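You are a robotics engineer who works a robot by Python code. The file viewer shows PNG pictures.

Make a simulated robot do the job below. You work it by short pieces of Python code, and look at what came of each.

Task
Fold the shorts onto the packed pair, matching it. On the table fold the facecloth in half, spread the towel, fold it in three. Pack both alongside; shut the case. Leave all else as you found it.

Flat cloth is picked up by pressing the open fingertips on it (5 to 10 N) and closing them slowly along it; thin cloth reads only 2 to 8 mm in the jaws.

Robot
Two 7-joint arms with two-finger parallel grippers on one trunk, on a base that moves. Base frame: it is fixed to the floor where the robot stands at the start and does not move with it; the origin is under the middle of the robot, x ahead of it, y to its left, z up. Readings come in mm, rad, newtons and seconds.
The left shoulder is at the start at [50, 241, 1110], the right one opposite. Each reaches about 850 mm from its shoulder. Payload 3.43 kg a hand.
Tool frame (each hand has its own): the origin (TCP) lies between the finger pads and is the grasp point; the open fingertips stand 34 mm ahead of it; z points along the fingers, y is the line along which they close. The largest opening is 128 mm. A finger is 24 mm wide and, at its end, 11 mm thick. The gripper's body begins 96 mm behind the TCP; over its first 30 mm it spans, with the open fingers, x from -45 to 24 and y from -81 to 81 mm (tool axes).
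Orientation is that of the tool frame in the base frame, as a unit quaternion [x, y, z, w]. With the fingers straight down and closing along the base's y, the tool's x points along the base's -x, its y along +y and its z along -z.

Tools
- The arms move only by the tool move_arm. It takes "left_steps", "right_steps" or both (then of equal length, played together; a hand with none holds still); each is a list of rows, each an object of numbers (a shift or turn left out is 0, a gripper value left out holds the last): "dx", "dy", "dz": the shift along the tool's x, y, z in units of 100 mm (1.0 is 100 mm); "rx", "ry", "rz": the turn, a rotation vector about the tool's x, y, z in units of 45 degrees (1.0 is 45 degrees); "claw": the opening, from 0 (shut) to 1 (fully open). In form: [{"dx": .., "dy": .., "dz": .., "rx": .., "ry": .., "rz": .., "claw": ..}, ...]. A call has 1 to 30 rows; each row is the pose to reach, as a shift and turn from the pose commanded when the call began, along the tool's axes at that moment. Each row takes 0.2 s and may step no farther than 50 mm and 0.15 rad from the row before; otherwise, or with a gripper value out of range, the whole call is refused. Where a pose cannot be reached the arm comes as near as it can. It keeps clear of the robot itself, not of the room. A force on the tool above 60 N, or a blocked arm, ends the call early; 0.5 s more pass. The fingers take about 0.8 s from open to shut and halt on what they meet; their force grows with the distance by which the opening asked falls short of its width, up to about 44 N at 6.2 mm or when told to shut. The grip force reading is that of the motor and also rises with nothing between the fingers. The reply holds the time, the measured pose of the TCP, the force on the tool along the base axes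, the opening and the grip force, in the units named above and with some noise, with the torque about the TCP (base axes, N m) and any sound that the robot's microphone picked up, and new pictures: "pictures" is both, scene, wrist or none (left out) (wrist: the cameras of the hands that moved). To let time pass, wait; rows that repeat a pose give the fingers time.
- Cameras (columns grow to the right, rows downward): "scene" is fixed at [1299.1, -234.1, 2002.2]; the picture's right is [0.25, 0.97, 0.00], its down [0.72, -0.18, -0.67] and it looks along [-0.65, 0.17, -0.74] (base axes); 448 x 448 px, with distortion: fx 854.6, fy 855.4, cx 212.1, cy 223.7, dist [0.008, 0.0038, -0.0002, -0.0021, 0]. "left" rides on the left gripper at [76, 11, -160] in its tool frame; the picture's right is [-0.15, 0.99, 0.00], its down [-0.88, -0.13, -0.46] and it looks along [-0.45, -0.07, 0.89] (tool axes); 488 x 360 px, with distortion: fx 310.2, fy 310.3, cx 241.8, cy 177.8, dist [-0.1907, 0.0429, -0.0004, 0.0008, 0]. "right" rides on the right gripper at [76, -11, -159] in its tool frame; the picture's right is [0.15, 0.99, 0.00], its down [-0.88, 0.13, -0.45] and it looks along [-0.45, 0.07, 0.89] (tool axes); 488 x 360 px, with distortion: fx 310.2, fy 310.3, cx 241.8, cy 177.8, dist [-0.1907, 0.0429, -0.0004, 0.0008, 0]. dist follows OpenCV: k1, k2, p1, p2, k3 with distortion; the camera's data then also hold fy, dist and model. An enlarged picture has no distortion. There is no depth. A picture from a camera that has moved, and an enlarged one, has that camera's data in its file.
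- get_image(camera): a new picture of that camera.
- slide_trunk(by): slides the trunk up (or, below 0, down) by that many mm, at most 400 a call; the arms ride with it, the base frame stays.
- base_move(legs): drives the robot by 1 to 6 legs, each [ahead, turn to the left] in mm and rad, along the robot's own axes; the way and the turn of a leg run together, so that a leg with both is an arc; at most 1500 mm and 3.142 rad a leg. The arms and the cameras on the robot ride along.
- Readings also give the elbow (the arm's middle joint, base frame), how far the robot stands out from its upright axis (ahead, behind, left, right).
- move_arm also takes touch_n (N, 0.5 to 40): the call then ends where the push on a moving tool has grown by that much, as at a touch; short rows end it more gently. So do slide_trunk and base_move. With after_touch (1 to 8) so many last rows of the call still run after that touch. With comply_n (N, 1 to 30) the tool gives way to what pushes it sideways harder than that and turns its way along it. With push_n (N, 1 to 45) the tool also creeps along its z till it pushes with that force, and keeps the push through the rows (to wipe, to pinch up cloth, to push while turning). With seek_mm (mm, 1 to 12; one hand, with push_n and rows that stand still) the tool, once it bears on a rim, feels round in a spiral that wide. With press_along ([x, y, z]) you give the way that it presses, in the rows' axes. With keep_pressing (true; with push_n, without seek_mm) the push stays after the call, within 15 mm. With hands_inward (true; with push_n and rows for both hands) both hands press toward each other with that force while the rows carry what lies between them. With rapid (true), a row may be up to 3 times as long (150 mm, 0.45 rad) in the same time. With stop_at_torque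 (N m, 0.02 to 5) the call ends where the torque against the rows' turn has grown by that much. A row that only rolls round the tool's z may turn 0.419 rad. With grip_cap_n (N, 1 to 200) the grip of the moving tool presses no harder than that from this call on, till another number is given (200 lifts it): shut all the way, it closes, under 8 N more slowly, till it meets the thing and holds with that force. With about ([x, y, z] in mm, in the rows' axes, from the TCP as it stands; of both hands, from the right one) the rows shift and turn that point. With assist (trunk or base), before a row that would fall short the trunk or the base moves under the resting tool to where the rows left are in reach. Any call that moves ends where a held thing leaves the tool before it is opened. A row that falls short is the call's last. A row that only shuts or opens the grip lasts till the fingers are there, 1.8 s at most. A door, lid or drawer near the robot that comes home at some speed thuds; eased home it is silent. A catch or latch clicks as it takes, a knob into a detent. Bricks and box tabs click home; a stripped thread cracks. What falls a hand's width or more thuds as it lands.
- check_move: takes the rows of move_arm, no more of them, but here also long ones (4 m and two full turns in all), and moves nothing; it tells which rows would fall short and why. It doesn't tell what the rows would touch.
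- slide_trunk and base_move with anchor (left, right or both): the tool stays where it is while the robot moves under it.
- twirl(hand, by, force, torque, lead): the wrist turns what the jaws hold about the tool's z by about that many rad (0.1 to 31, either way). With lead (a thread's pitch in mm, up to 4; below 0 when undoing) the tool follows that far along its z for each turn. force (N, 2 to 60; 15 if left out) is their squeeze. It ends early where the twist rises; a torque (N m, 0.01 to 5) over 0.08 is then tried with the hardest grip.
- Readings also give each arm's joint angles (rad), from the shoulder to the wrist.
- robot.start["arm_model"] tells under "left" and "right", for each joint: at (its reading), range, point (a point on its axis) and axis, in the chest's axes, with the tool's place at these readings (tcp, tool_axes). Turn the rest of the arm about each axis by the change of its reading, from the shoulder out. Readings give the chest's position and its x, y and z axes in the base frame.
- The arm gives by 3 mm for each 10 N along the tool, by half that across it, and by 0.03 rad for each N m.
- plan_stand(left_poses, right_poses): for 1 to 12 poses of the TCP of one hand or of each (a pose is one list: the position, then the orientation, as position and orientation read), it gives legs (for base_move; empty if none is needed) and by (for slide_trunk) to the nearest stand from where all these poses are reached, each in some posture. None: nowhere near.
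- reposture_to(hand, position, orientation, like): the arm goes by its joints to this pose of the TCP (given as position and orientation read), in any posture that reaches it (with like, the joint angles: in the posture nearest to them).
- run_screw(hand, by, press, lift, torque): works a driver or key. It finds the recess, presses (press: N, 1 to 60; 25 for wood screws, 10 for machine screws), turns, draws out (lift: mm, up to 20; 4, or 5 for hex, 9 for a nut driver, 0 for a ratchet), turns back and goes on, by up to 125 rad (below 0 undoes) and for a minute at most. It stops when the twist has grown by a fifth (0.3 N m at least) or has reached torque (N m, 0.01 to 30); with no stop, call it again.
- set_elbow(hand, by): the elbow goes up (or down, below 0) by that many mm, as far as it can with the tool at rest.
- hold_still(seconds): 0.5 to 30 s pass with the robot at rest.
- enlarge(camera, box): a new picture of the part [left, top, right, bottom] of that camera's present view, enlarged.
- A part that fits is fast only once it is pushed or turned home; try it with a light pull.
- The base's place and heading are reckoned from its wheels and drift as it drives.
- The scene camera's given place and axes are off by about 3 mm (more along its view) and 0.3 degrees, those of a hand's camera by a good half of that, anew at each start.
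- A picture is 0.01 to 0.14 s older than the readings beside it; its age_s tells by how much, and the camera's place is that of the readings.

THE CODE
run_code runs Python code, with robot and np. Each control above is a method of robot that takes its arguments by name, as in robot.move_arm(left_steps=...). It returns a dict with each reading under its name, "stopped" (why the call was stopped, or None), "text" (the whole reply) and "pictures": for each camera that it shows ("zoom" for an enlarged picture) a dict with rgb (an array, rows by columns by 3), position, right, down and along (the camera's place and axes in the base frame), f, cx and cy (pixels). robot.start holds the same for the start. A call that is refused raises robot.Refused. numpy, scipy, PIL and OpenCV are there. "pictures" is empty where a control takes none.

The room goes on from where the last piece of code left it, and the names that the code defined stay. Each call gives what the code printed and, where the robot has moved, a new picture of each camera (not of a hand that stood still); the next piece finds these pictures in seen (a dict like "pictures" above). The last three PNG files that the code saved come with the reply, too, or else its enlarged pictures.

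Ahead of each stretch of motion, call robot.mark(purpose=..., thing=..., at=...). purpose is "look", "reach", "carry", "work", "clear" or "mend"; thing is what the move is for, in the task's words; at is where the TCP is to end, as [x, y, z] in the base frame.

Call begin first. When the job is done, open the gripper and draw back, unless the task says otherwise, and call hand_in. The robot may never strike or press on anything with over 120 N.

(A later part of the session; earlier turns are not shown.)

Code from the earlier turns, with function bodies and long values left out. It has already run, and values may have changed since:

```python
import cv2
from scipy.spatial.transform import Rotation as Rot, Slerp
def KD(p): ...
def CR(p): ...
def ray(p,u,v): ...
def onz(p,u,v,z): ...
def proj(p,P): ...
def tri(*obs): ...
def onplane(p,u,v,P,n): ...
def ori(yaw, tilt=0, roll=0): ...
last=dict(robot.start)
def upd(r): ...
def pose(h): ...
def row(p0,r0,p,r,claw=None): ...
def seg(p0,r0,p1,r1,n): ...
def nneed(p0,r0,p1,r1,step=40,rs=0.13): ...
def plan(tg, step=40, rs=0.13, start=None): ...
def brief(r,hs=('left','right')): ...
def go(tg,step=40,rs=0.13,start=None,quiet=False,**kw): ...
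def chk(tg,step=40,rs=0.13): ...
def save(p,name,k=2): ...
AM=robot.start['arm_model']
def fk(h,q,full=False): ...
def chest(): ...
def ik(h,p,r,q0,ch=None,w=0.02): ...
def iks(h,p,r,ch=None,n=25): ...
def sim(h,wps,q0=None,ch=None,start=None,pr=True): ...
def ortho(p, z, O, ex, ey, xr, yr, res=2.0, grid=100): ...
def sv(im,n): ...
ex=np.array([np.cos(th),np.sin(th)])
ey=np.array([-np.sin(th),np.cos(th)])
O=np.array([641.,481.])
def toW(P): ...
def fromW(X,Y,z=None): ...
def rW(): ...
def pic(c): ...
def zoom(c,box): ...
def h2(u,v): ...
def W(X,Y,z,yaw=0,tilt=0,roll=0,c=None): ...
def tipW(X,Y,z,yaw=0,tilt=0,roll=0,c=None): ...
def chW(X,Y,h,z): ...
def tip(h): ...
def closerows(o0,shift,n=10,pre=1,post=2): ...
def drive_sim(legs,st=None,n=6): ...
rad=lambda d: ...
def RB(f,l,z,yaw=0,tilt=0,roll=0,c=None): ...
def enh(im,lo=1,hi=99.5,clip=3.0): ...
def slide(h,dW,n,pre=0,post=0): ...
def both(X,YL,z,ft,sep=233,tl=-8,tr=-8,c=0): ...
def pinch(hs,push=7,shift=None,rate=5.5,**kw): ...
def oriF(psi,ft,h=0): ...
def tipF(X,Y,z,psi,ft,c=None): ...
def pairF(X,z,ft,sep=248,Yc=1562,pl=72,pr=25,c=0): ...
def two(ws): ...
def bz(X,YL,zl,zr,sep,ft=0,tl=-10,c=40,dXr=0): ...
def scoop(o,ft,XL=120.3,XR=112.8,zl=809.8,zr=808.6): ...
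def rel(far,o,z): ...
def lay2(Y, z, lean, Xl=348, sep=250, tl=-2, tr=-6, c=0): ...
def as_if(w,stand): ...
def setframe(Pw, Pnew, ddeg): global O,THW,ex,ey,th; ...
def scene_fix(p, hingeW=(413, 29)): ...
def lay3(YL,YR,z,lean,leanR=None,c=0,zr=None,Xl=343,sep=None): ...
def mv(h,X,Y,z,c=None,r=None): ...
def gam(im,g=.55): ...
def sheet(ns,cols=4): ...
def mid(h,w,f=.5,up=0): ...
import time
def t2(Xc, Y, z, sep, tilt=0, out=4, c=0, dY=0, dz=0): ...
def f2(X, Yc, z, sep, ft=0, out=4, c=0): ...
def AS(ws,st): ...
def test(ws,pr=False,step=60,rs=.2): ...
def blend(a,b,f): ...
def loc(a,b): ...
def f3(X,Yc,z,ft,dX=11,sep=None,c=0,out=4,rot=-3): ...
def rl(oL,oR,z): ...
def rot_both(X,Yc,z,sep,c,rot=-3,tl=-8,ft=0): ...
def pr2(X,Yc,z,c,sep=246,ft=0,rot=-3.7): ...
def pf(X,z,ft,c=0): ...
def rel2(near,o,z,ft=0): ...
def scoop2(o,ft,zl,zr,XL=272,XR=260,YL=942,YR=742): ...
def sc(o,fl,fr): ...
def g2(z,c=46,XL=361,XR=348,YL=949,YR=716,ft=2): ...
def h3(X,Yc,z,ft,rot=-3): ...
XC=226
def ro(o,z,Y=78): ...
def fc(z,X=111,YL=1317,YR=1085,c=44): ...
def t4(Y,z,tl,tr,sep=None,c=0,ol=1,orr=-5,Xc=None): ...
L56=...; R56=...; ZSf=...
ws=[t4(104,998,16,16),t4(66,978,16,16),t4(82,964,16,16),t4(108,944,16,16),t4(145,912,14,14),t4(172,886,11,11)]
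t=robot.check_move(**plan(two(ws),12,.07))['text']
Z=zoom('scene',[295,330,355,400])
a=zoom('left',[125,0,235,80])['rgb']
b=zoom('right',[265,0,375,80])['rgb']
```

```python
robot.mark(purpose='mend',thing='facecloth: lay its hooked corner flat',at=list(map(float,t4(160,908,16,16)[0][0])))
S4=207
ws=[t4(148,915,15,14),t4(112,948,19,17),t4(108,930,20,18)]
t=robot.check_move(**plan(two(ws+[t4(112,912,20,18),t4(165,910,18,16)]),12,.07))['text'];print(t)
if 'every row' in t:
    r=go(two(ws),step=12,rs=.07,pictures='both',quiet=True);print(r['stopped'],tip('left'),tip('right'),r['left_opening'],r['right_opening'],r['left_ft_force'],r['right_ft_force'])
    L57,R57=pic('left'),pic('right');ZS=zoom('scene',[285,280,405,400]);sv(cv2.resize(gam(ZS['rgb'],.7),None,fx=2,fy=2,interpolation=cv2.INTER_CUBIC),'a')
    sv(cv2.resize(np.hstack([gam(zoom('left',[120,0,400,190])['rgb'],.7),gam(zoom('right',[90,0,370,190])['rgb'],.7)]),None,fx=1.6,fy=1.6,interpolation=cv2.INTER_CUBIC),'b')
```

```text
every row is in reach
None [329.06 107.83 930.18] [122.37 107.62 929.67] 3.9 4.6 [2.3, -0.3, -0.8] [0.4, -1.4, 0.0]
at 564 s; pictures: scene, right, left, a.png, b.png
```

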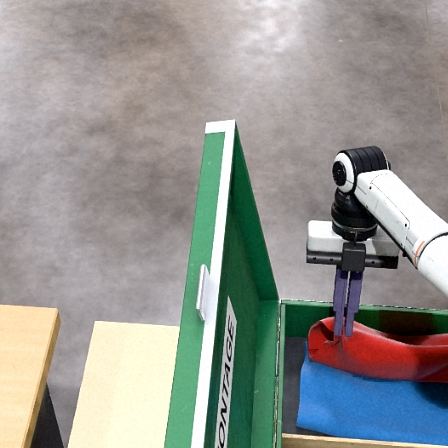

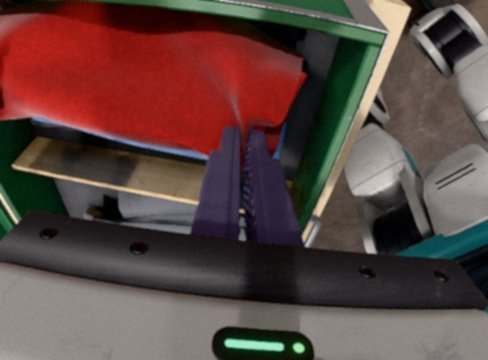

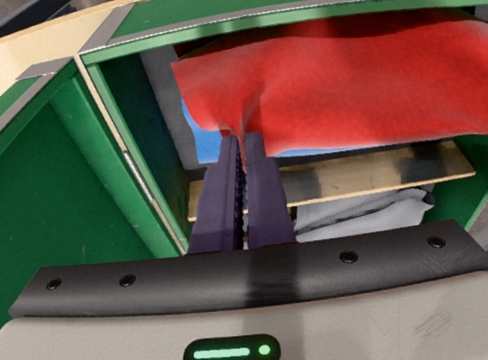

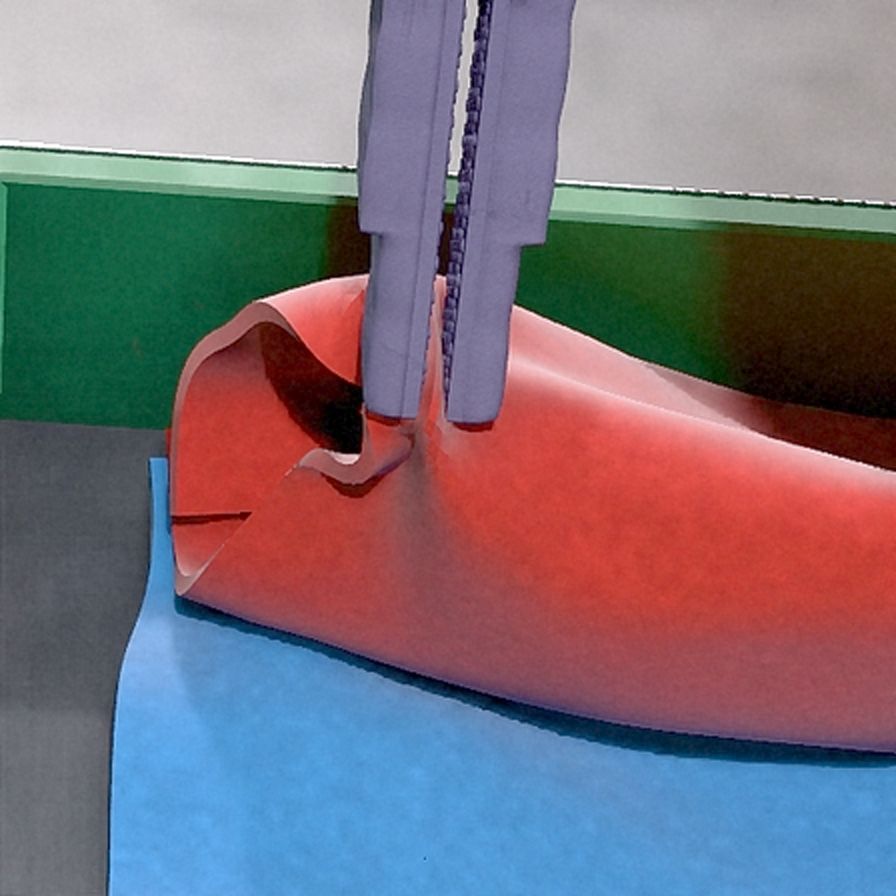

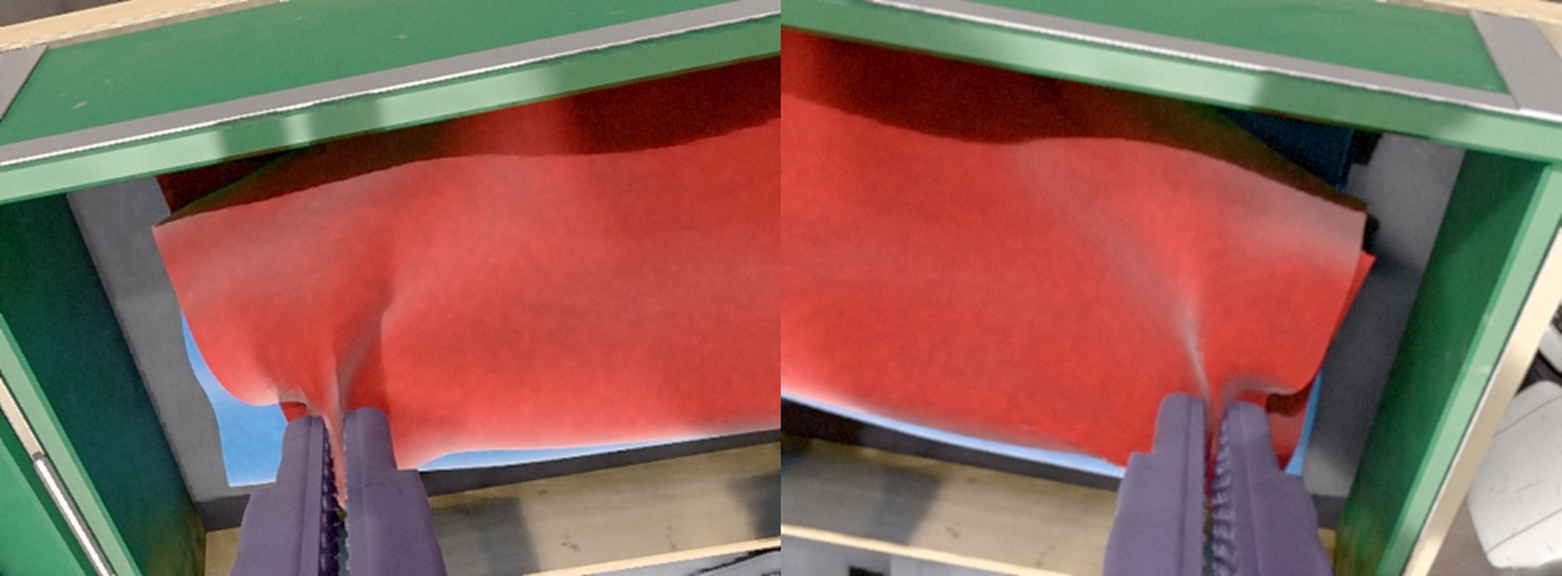

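```python
ws=[t4(114,946,20,18),t4(126,954,20,18),t4(112,948,20,18),t4(102,938,20,18),t4(102,926,20,18)]
t=robot.check_move(**plan(two(ws),10,.07))['text'];print(t)
def look3():
    global L57,R57,ZS
    L57,R57=pic('left'),pic('right');ZS=zoom('scene',[285,280,425,420]);sv(cv2.resize(gam(ZS['rgb'],.7),None,fx=2,fy=2,interpolation=cv2.INTER_CUBIC),'a')
    sv(cv2.resize(np.hstack([gam(zoom('left',[120,0,400,190])['rgb'],.7),gam(zoom('right',[90,0,370,190])['rgb'],.7)]),None,fx=1.6,fy=1.6,interpolation=cv2.INTER_CUBIC),'b')
if 'every row' in t:
    r=go(two(ws),step=10,rs=.07,pictures='both',quiet=True);print(r['stopped'],tip('left'),tip('right'),r['left_opening'],r['right_opening'])
    look3()
```

```text
every row is in reach
None [330.16 102.46 926.1 ] [122.99 102.51 925.98] 3.9 4.6
at 567 s; pictures: scene, right, left, a.png, b.png
```

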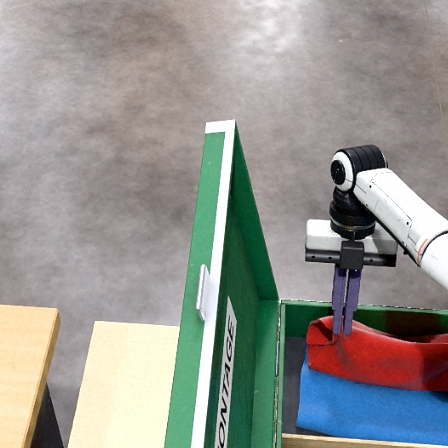

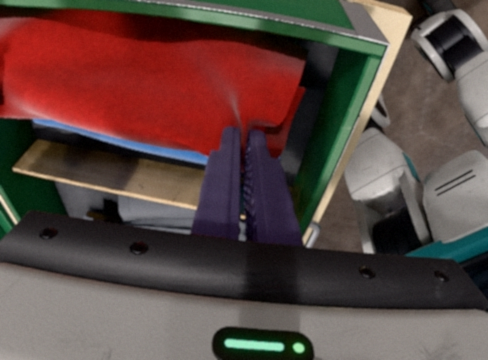

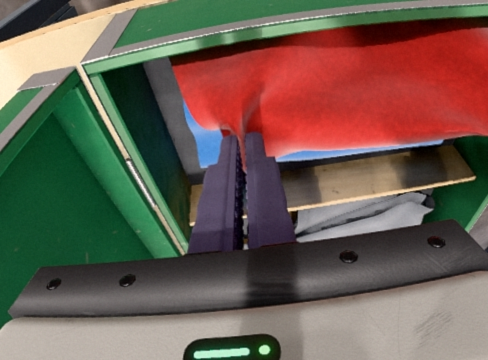

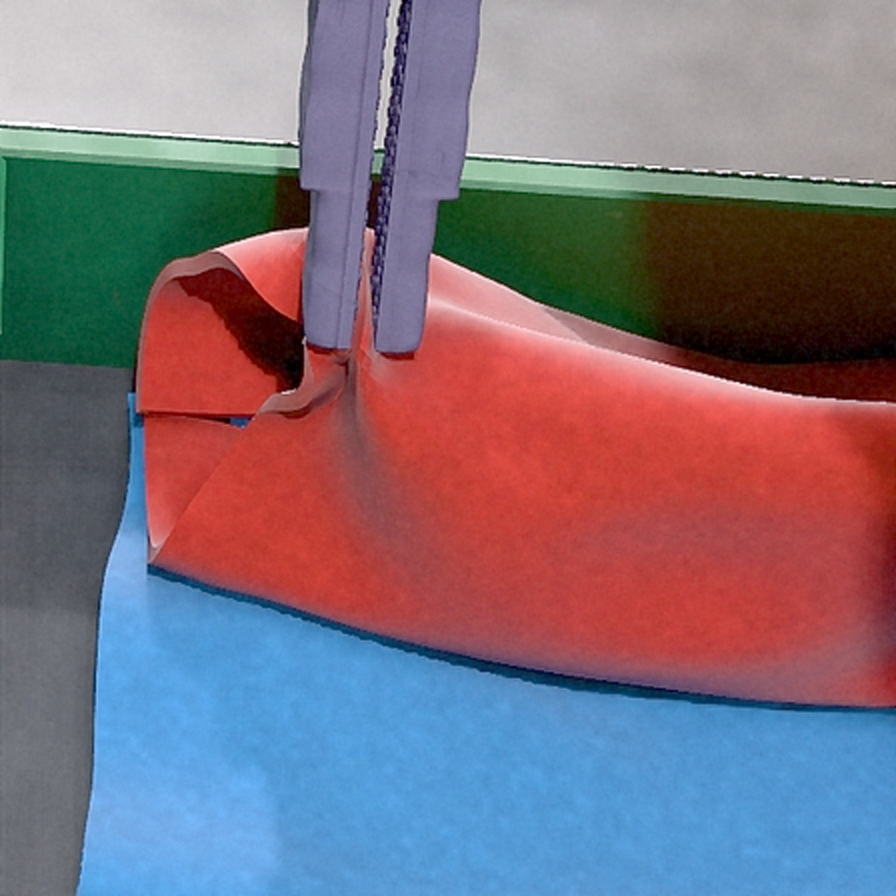

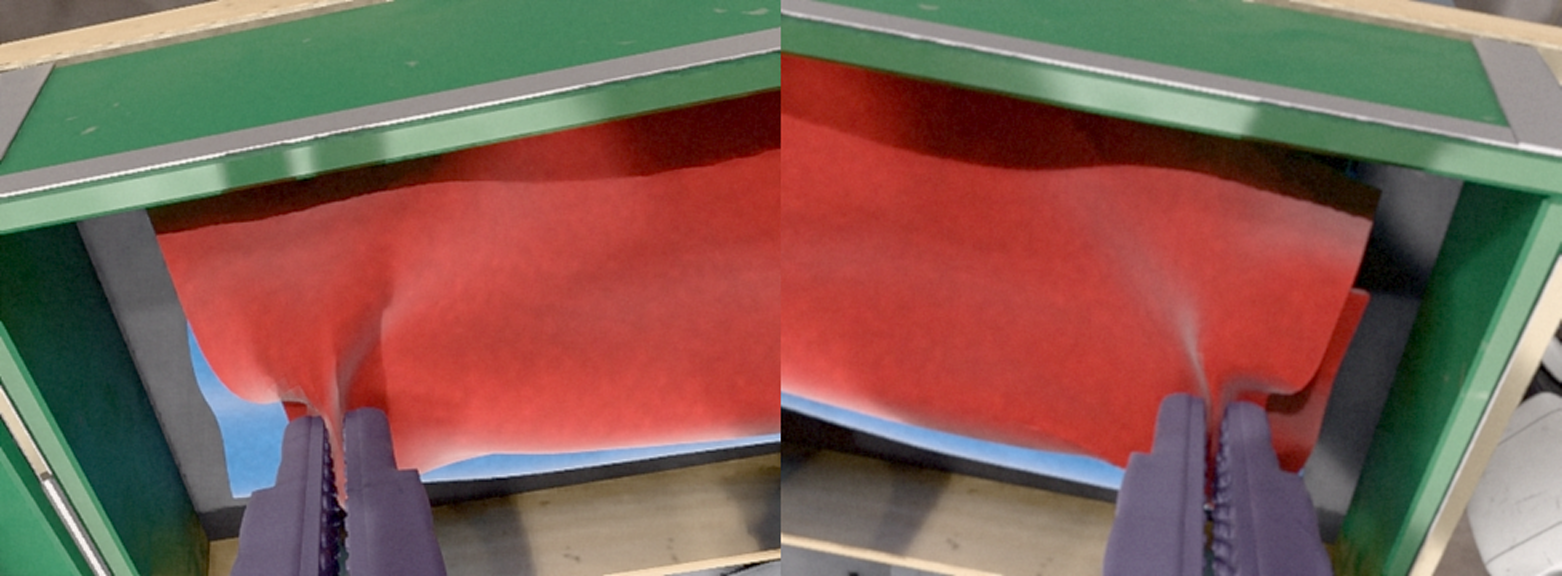

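```python
def t5(Y,z,tl,tr,dY=0,**k):
    return t4(Y,z,tl,tr,**k)[0],t4(Y+dY,z,tl,tr,**k)[1]
ws=[t5(108,919,20,18),t5(150,913,18,16,2),t5(184,893,14,13,4),t5(208,864,10,10,6),t5(217,846,7,7,7)]
t=robot.check_move(**plan(two(ws),11,.07))['text'];print(t)
if 'every row' in t:
    r=go(two(ws),step=11,rs=.07,pictures='both',quiet=True);print(r['stopped'],tip('left'),tip('right'),r['left_opening'],r['right_opening'])
    L57,R57=pic('left'),pic('right');ZS=zoom('scene',[280,290,448,448]);sv(cv2.resize(gam(ZS['rgb'],.7),None,fx=2,fy=2,interpolation=cv2.INTER_CUBIC),'a')
    sv(np.hstack([gam(ortho(p,830,O,ex,ey,(20,440),(20,320),.6,20),.7) for p in(L57,R57)]),'b')
```

```text
every row is in reach
None [328.91 216.5  846.25] [121.96 224.87 845.51] 3.9 4.6
at 573 s; pictures: scene, right, left, a.png, b.png
```

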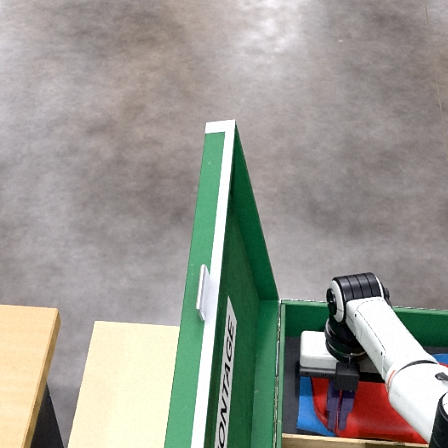

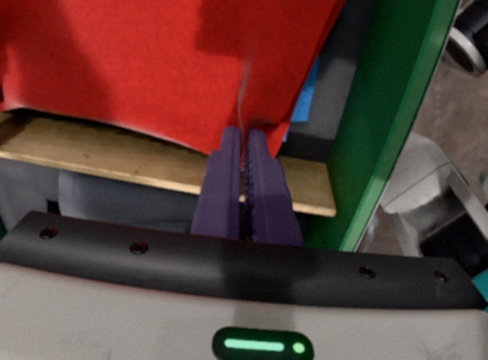

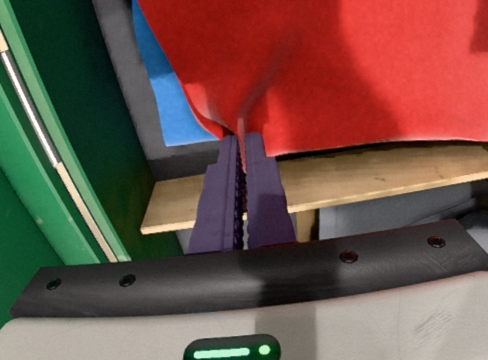

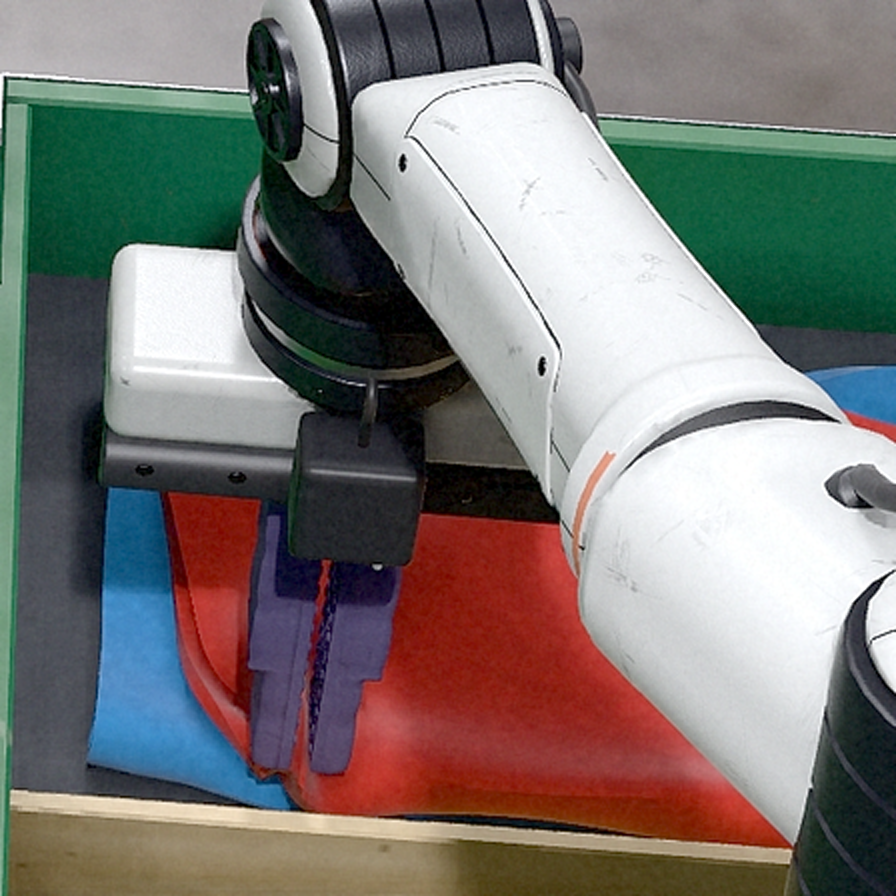

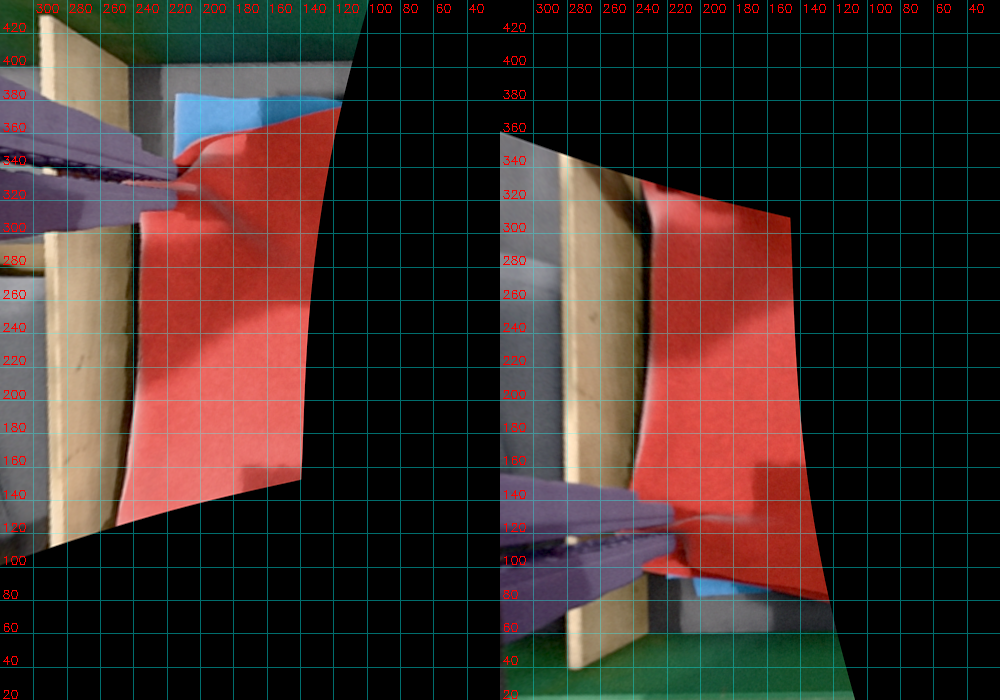

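```python
robot.mark(purpose='clear',thing='facecloth',at=list(map(float,t4(165,1020,0,0,236)[0][0])))
def ro2(o,z,Y=215):
    s=S4+max(o-4,0);return tipW(XC+s/2,Y,z,90,5,2,o),tipW(XC-s/2,Y+6,z-1,90,6,-3,o)
ws=[ro2(0,833),ro2(14,832),ro2(22,832),ro2(30,832),ro2(38,832),ro2(45,833),ro2(48,836),ro2(46,865,212),t4(190,940,2,3,240,46),t4(150,1020,0,0,236,46)]
t=robot.check_move(**plan(two(ws),35))['text'];print(t)
if 'every row' in t:
    r=go(two(ws),step=35,pictures='both',quiet=True);print(r['stopped'],tip('left'),tip('right'))
    L58,R58=pic('left'),pic('right');ZS=zoom('scene',[280,290,448,448]);sv(cv2.resize(gam(ZS['rgb'],.7),None,fx=2,fy=2,interpolation=cv2.INTER_CUBIC),'a')
    sv(np.hstack([gam(ortho(p,832,O,ex,ey,(20,440),(20,320),.6,20),.7) for p in(L58,R58)]),'b')
```

```text
every row is in reach
None [ 344.76  149.24 1019.81] [ 107.95  150.21 1020.62]
at 576 s; pictures: scene, right, left, a.png, b.png
```

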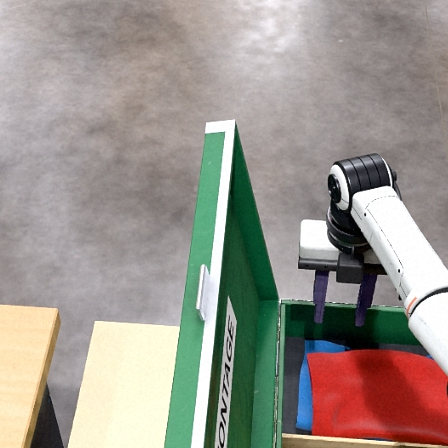

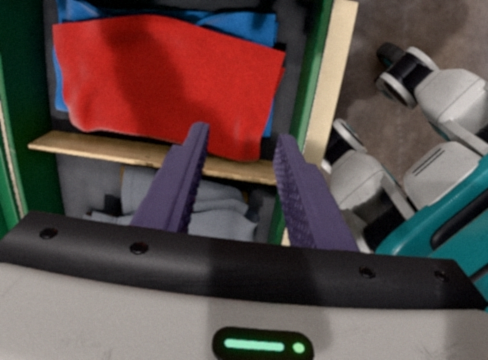

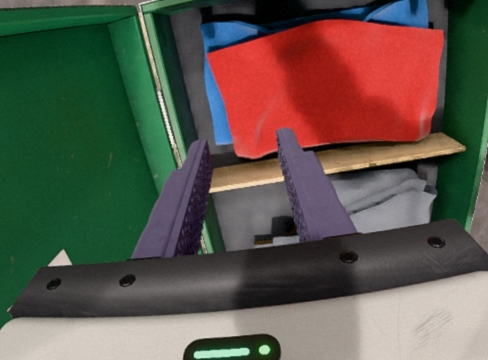

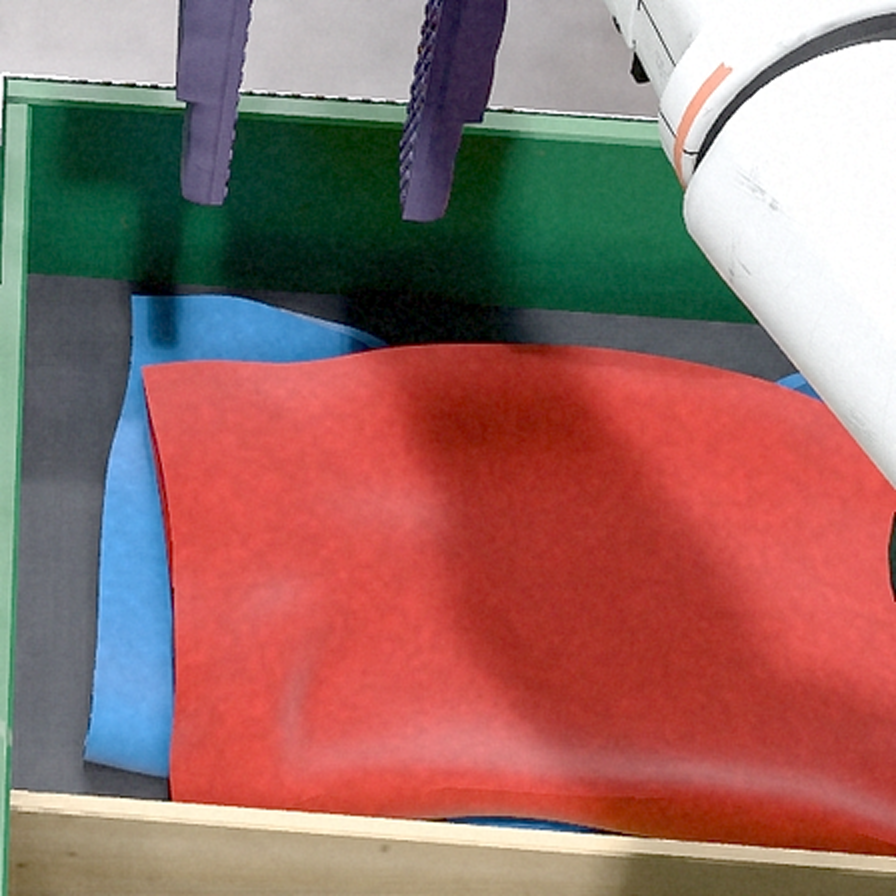

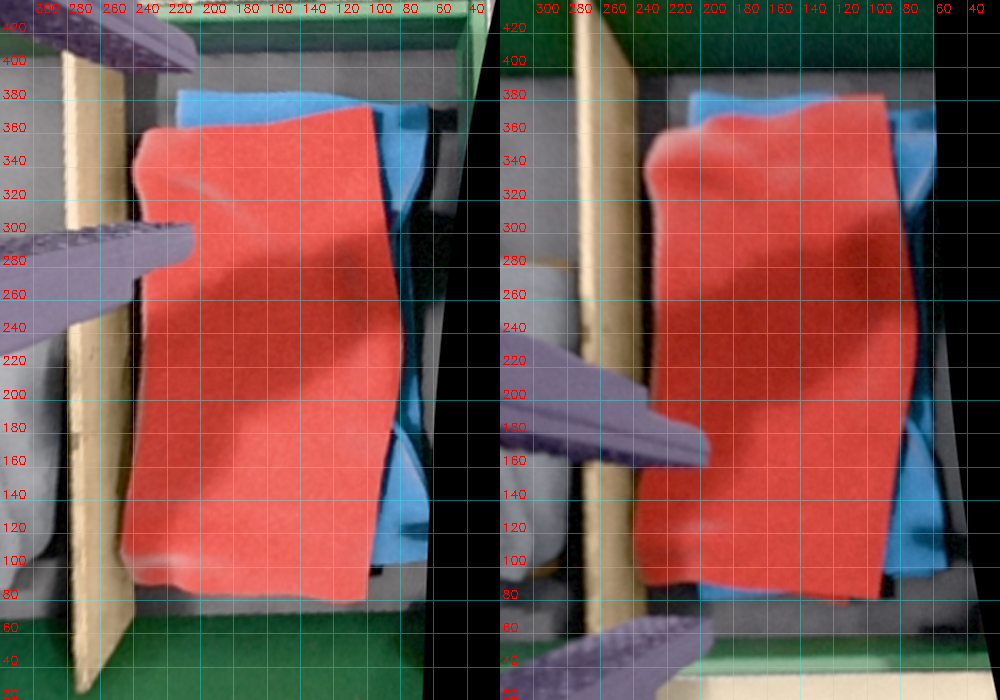

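```python
a=zoom('left',[195,0,455,70]);b=zoom('right',[45,0,305,70])
def crop(z): 
    im=gam(z['rgb'],.55);return cv2.resize(im,None,fx=2,fy=2,interpolation=cv2.INTER_CUBIC)
a1=zoom('left',[205,0,325,60]);a2=zoom('left',[325,0,445,60]);b1=zoom('right',[50,0,170,60]);b2=zoom('right',[165,0,285,60])
sv(np.hstack([crop(a1),crop(a2)]),'a');sv(np.hstack([crop(b1),crop(b2)]),'b')
print(toW(a['position']),toW(b['position']))
```

```text
[ 336.62   73.97 1213.4 ] [ 102.95   73.42 1214.9 ]
at 576 s; pictures: a.png, b.png
```

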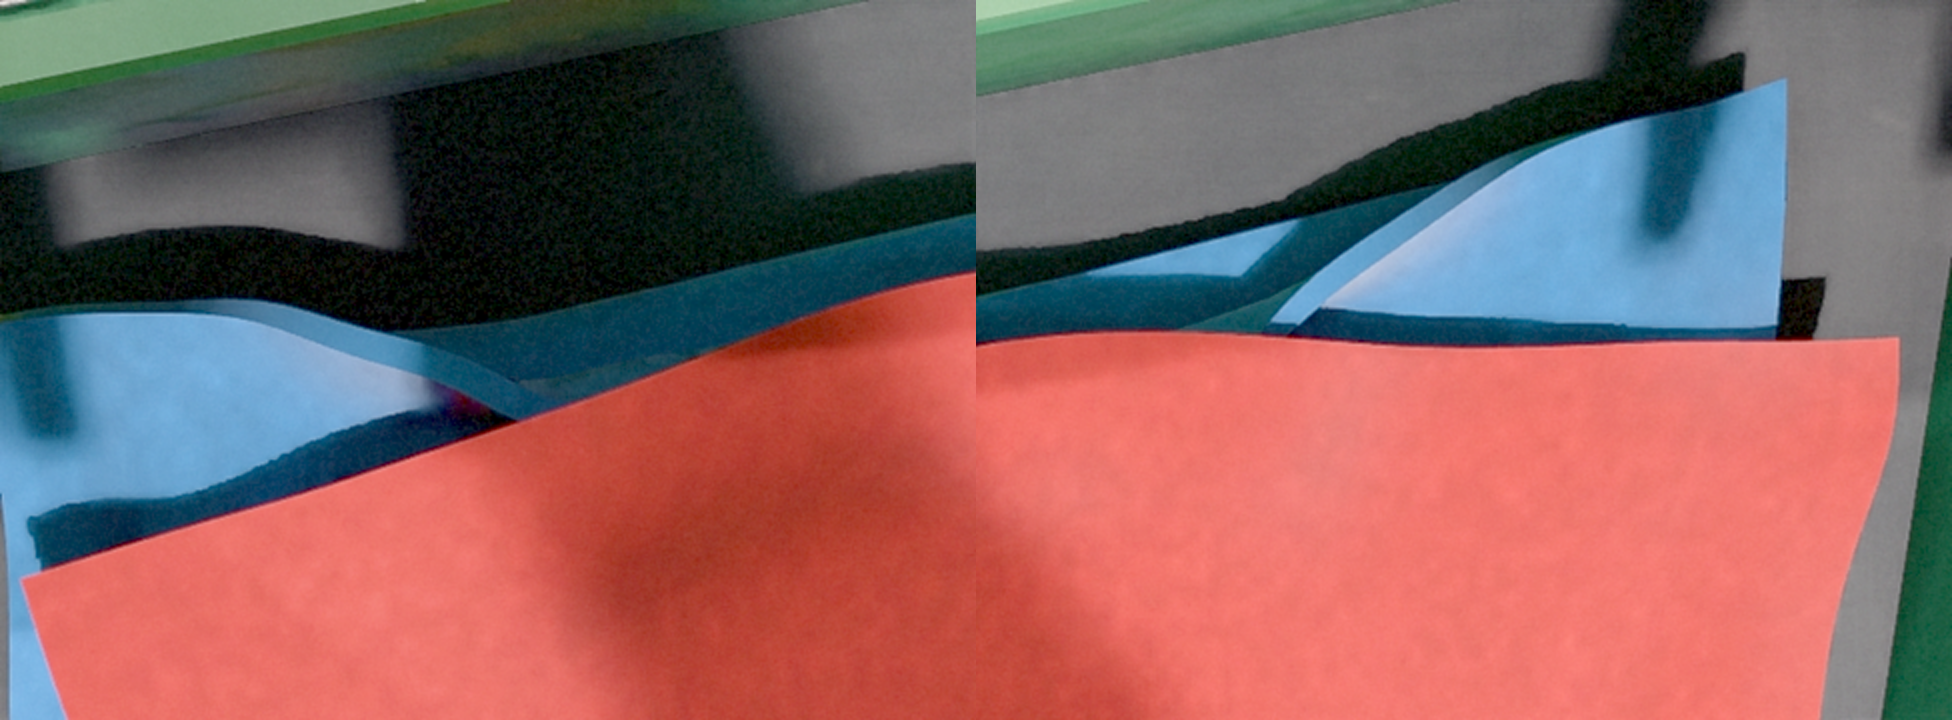

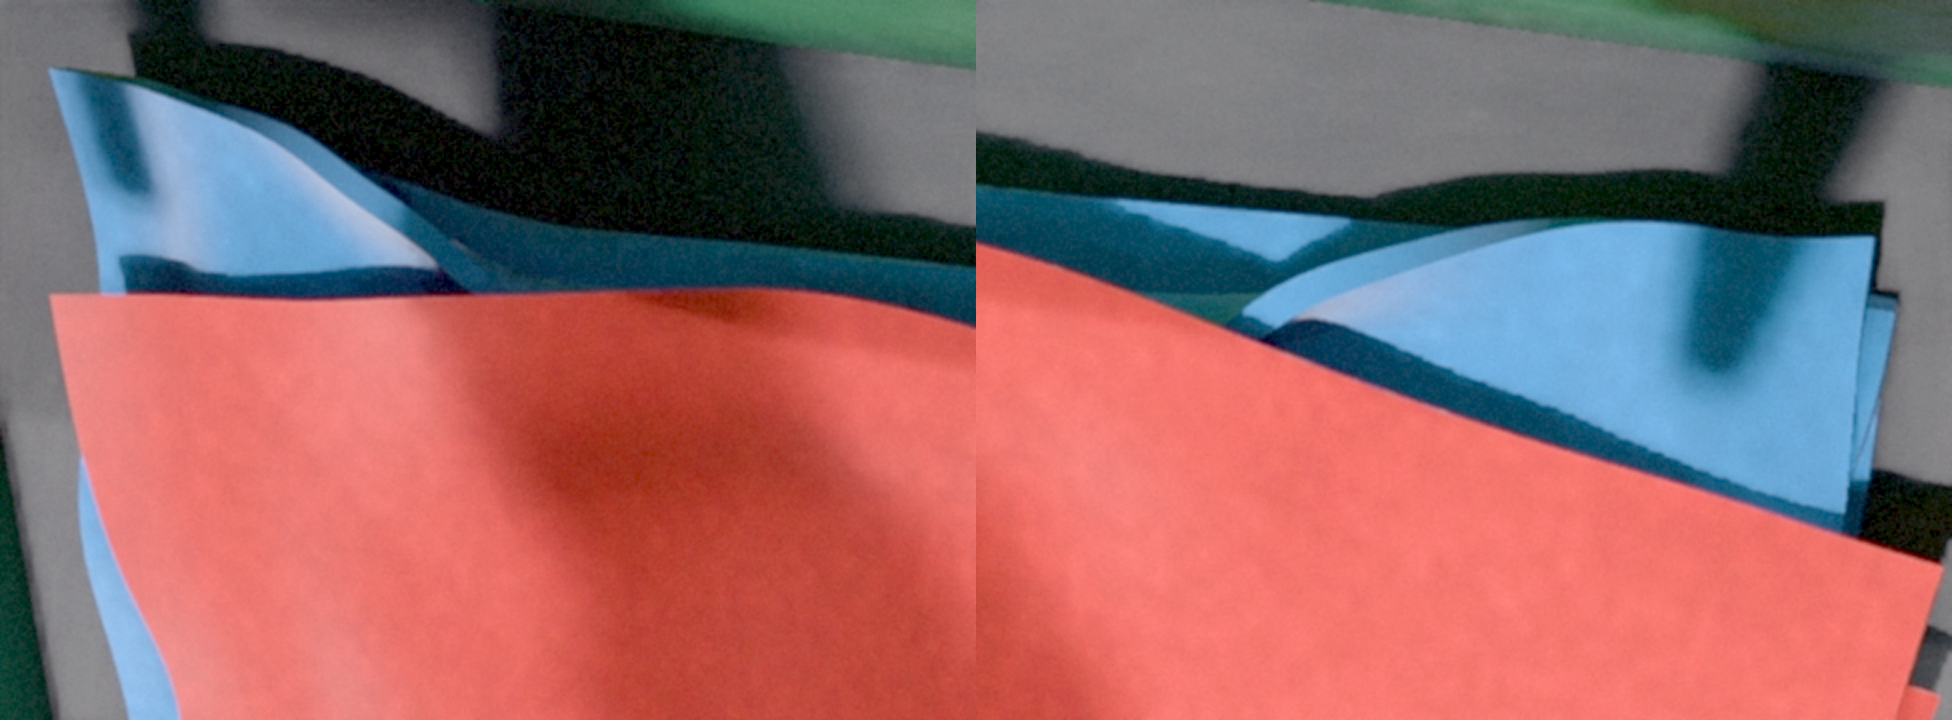

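```python
ZT=zoom('scene',[170,250,240,335]);ZTf=scene_fix(ZT,(416,27));sv(cv2.resize(ZT['rgb'],None,fx=2,fy=2,interpolation=cv2.INTER_CUBIC),'a')
ZC=zoom('scene',[190,105,260,175]);ZCf=scene_fix(ZC,(416,27));sv(cv2.resize(ZC['rgb'],None,fx=2,fy=2,interpolation=cv2.INTER_CUBIC),'b')
ZH=zoom('scene',[240,270,310,340]);ZHf=scene_fix(ZH,(416,27));sv(cv2.resize(ZH['rgb'],None,fx=2,fy=2,interpolation=cv2.INTER_CUBIC),'c')
print(toW(ZTf['position']),rW())
```

```text
[ 461.7   869.46 2002.2 ] [-248.66  259.31  -32.61]
at 576 s; pictures: a.png, b.png, c.png
```

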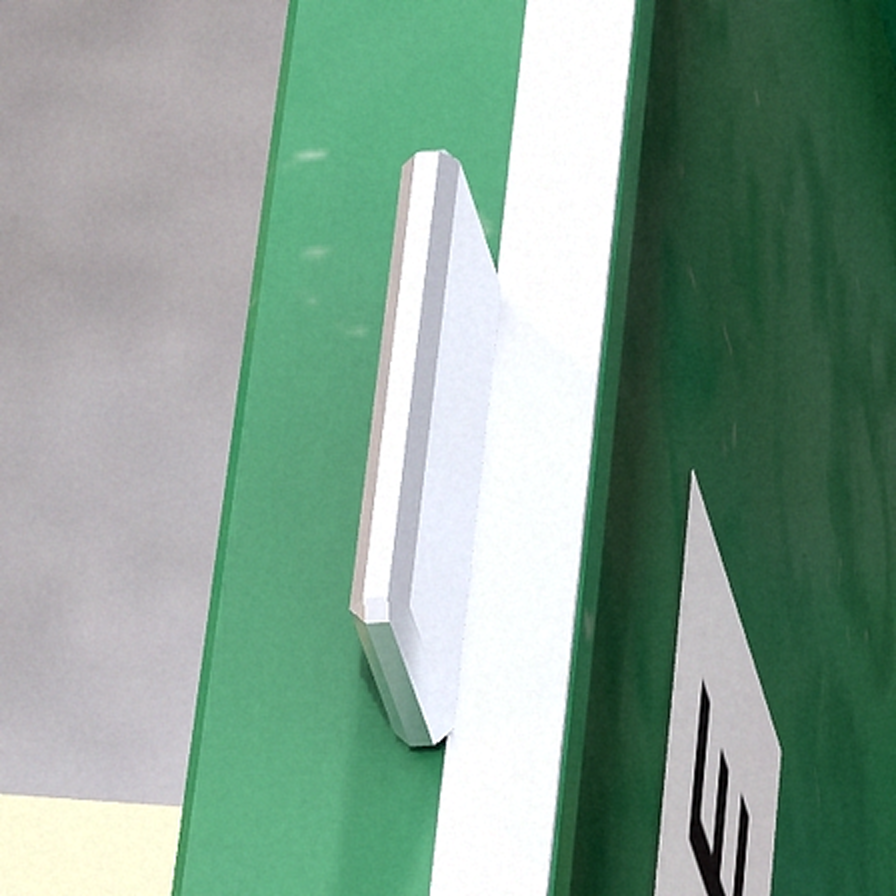

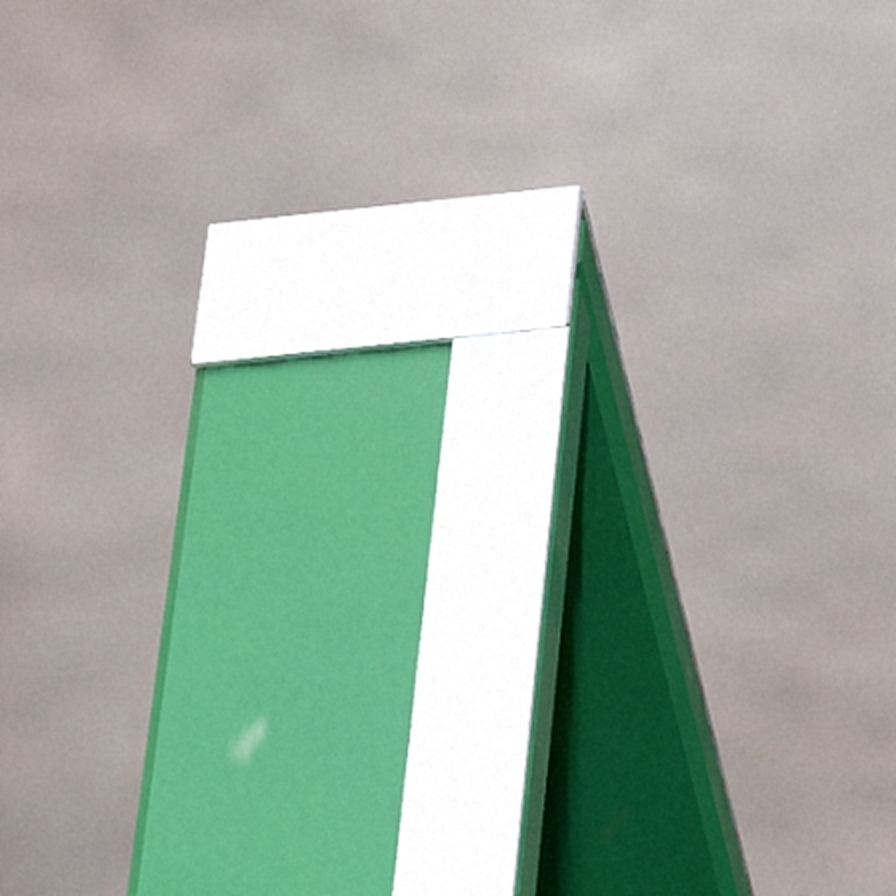

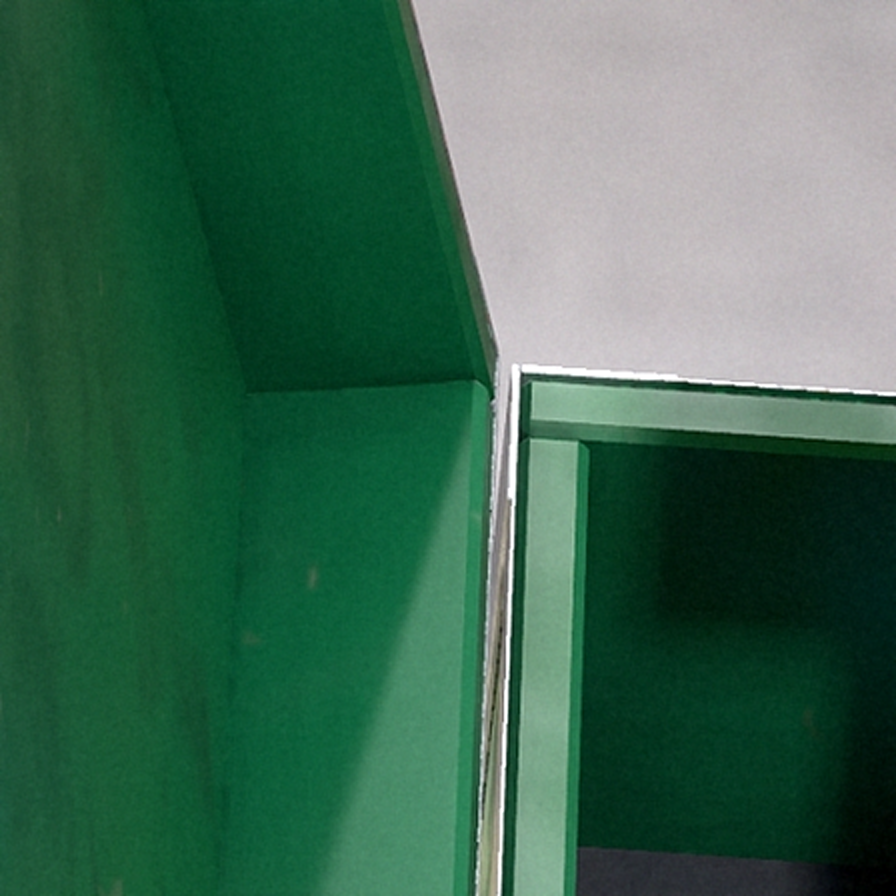

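```python
hc=toW(onz(ZHf,*h2(513,366),900));print('case corner',hc.round(1), toW(onz(ZHf,*h2(492,890),900)).round(1))
Y0=hc[1]
c1=toW(onplane(ZCf,*h2(581,186),fromW(0,Y0,0),np.r_[ey,0]));c2=toW(onplane(ZCf,*h2(208,225),fromW(0,Y0,0),np.r_[ey,0]))
H0=np.array([hc[0]+2,900]);d=c1[[0,2]]-H0
print(c1.round(1),c2.round(1),'len',np.linalg.norm(d).round(1),'angle',np.degrees(np.arctan2(d[1],-d[0])).round(1),'depth',np.linalg.norm(c1-c2).round(1))
phi0=np.arctan2(d[1],-d[0]);u=np.array([-np.cos(phi0),np.sin(phi0)]);n=np.array([np.sin(phi0),np.cos(phi0)])
uB=np.r_[u[0]*ex,u[1]]
def onlid(p,uv,s):
    P=toW(onplane(p,*h2(*uv),fromW(H0[0]+s*u[0],0,H0[1]+s*u[1]),uB));q=P[[0,2]]-H0;return np.round([q@u,q@n,P[1]],1)
Ld=np.linalg.norm(d)
print('base of tab',onlid(ZTf,(447,738),Ld),onlid(ZTf,(408,745),Ld),onlid(ZTf,(500,285),Ld),'edges',onlid(ZTf,(560,700),Ld),onlid(ZTf,(190,700),Ld))
for hgt in(20,25,30,35): print(hgt,onlid(ZTf,(375,610),Ld+hgt),onlid(ZTf,(432,153),Ld+hgt))
```

```text
case corner [418.2  24.3 900. ] [418.7 104.3 900. ]
[ 498.    24.3 1273.4] [ 536.    24.3 1265.6] len 381.4 angle 101.8 depth 38.8
base of tab [381.4  13.1 342.8] [381.4  17.  343.4] [381.4  12.4 285.1] edges [381.4   1.9 339. ] [381.4  40.2 336.2]
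20 [401.4  16.1 341.7] [401.4  15.5 283.6]
25 [406.4  14.7 345.6] [406.4  14.  287.8]
30 [411.4  13.2 349.4] [411.4  12.6 292.1]
35 [416.4  11.8 353.2] [416.4  11.1 296.4]
at 576 s; pictures: none, as the robot has not moved
```

```python
HX,HZ,TY=419.,900.,313.
def lidpose(phi,beta,u=395.,n=16.,Y=TY,c=None,cam=1,rel=0):
    # fingertip centre at (u,n,Y) of the lid; fingers point to the hinge, turned by beta toward -Y; jaws close along n
    a=rad(phi);U=np.r_[-np.cos(a)*ex,np.sin(a)];N=np.r_[np.sin(a)*ex,np.cos(a)];Yv=np.r_[ey,0]
    P=fromW(HX,Y,HZ)+u*U+n*N
    a=rad(phi+rel);U=np.r_[-np.cos(a)*ex,np.sin(a)];N=np.r_[np.sin(a)*ex,np.cos(a)]
    b=rad(beta);z=-U*np.cos(b)-Yv*np.sin(b);x=cam*(U*np.sin(b)-Yv*np.cos(b));y=np.cross(z,x)
    rr=Rot.from_matrix(np.c_[x,y,z]);return (P-34*z,rr,c)
c,Ac=chest()
for h in('left','right'):
    pts=np.array(AM[h]['point']);print(h,toW(c+Ac@pts[1]).round(),np.array(AM[h]['range']).round(2).tolist(),np.linalg.norm(pts[5]-np.array(AM[h]['tcp'])).round(),np.linalg.norm(pts[3]-pts[1]).round(),np.linalg.norm(pts[5]-pts[3]).round())
phis=[101.8,85,68,51,34,17,0]
def trystand(h,st,beta,cam,q0=None):
    q=np.array(last[h+'_joint angles']) if q0 is None else q0;es=[];qs=[]
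    for i,ph in enumerate(phis):
        w=as_if(lidpose(ph,beta,cam=cam),st)
        for k in range(2 if i==0 else 1): q,e,an=ik(h,w[0],w[1],q)
        es.append(max(e,an*200));qs.append(q)
    return np.round(es),qs
import itertools
t0=time.time()
for st in[(-249,259,-33),(-270,500,-60),(-270,650,-60),(-275,650,-90),(-275,750,-90),(-275,850,-90)]:
    for beta in(45,60):
        es,qs=trystand('left',st,beta,1);print(st,beta,es)
print(time.time()-t0)
```

```text
left [ -78.  436. 1221.] [[-1.15, 2.97], [-0.4, 2.57], [-2.57, 2.57], [0.03, 2.51], [-2.86, 2.86], [-2.01, 2.01], [-3.0, 3.0]] 236.0 311.0 301.0
right [-337.   29. 1221.] [[-1.15, 2.97], [-0.4, 2.57], [-2.57, 2.57], [0.03, 2.51], [-2.86, 2.86], [-2.01, 2.01], [-3.0, 3.0]] 236.0 311.0 301.0
(-249, 259, -33) 45 [ 54.   0.   0.  11. 123. 138. 161.]
(-249, 259, -33) 60 [ 36.   0.   0.   0.  77.  95. 132.]
(-270, 500, -60) 45 [ 26.   0.   0.  26. 106.  61.  98.]
(-270, 500, -60) 60 [  1.   0.   0.  40. 146. 148.   0.]
(-270, 650, -60) 45 [49.  0.  0.  0.  0.  0. 42.]
(-270, 650, -60) 60 [19.  0.  0.  0. 45.  4. 56.]
(-275, 650, -90) 45 [26.  0.  0. 20. 91. 24. 73.]
(-275, 650, -90) 60 [  0.   0.   0.  38. 141.  70. 104.]
(-275, 750, -90) 45 [41.  0.  0.  0. 21.  4. 53.]
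(-275, 750, -90) 60 [12.  0.  0.  0. 69. 37. 70.]
(-275, 850, -90) 45 [67.  0.  0.  0.  0.  0.  7.]
(-275, 850, -90) 60 [35.  0.  0.  0.  0.  4. 19.]
1.7570784091949463
at 576 s; pictures: none, as the robot has not moved
```

```python
BE=48
def LP(phi,rel=0,o=13,u=394.5,nf=19,back=0):
    # nf: where the far finger's face stands (n) ; returns pose
    w=lidpose(phi,BE,u=u,n=nf-o/2*np.cos(rad(rel)),Y=305,c=o,rel=rel)
    return (w[0]-w[1].apply([0,0,back]),w[1],o)
pre=LP(101.8,-22,34,390,27,back=55);ins=LP(101.8,-22,34,390,27)
ph1=[LP(100,-21,34,390,21.4),LP(95,-14,34,391.5,20.5),LP(90,-7,30,393.5,19.7),LP(86,0,13),LP(78,0,13,nf=22),LP(70,0,13,nf=25),LP(62,0,13,nf=26)]
pl_,rl_=pose('left')
def mixr(a,b,f): return a*Rot.from_rotvec((a.inv()*b).as_rotvec()*f)
w1=(fromW(320,230,1210),mixr(rl_,pre[1],.45),34);w2=(fromW(400,350,1365),mixr(rl_,pre[1],.9),34)
print('pre',toW(pre[0]).round(),'ins',toW(ins[0]).round())
sim('left',[w1,w2,pre,ins]+ph1)
park=RB(330,-320,1090,-110,0,0,46)
print(robot.check_move(**plan({'left':[w1,w2,pre,ins]+ph1,'right':[park]*11},60,.2))['text'])
for back in(260,300,340):
    st=drive_sim([[-back,0]])[-1]
    ph2=[as_if(LP(p,0,13,nf=26),st) for p in(62,50,38,25,12,0)]+[as_if(LP(0,0,30,nf=26,back=80),st)]
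    print(back,np.round(st),robot.check_move(**plan({'left':[w1,w2,ph1[-1]]+ph2,'right':[park]*10},90,.3))['text'][:300])
```

```text
pre [ 499.  371. 1338.] ins [ 506.  330. 1302.]
   left [ 773.   71. 1210.] [ 2.19  1.01 -1.75  1.6  -1.14  1.54 -0.41] err 0.0 0.0
   left [ 867.  -38. 1365.] [ 2.33  1.07 -1.6   0.99 -1.02  1.75 -0.89] err 0.0 0.0
   left [ 860. -140. 1338.] [ 2.17  0.74 -1.6   0.14 -1.01  1.82 -1.42] err 1.9 0.043
   left [ 819. -135. 1302.] [ 2.07  0.79 -1.58  0.34 -0.97  1.71 -1.34] err 0.0 0.001
   left [ 824. -118. 1305.] [ 2.09  0.94 -1.57  0.65 -0.97  1.63 -1.2 ] err 0.0 0.001
   left [ 833.  -85. 1312.] [ 2.13  1.06 -1.57  0.89 -0.96  1.61 -1.05] err 0.0 0.0
   left [ 842.  -53. 1316.] [ 2.16  1.14 -1.56  1.06 -0.95  1.61 -0.92] err 0.0 0.0
   left [ 847.  -35. 1317.] [ 2.18  1.17 -1.56  1.12 -0.93  1.63 -0.85] err 0.0 0.0
   left [ 862.   18. 1311.] [ 2.23  1.36 -1.52  1.53 -1.    1.51 -0.73] err 0.0 0.0
   left [ 877.   69. 1298.] [ 2.26  1.53 -1.49  1.86 -1.06  1.42 -0.64] err 0.0 0.0
   left [ 891.  121. 1278.] [ 2.3   1.69 -1.45  2.17 -1.13  1.36 -0.58] err 0.0 0.0
left hand would fall short: row 18, 19 (row 18: joint 4 at its end (1 is at the shoulder); short by 19.0 mm and 0.017 rad; another posture of the arm reaches the last pose; with assist the robot looks for a place from which the rows are in reach)
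260 [-468.  399.  -33.] left hand would fall short: row 21, 22 (row 21: joint 4, 5 at its end (1 is at the shoulder); short by 22.0 mm and 0.052 rad; another posture of the arm reaches the last pose; with assist the robot looks for a place from which the rows are in reach)
300 [-501.  421.  -33.] every row is in reach
340 [-535.  443.  -33.] every row is in reach
at 576 s; pictures: scene
```

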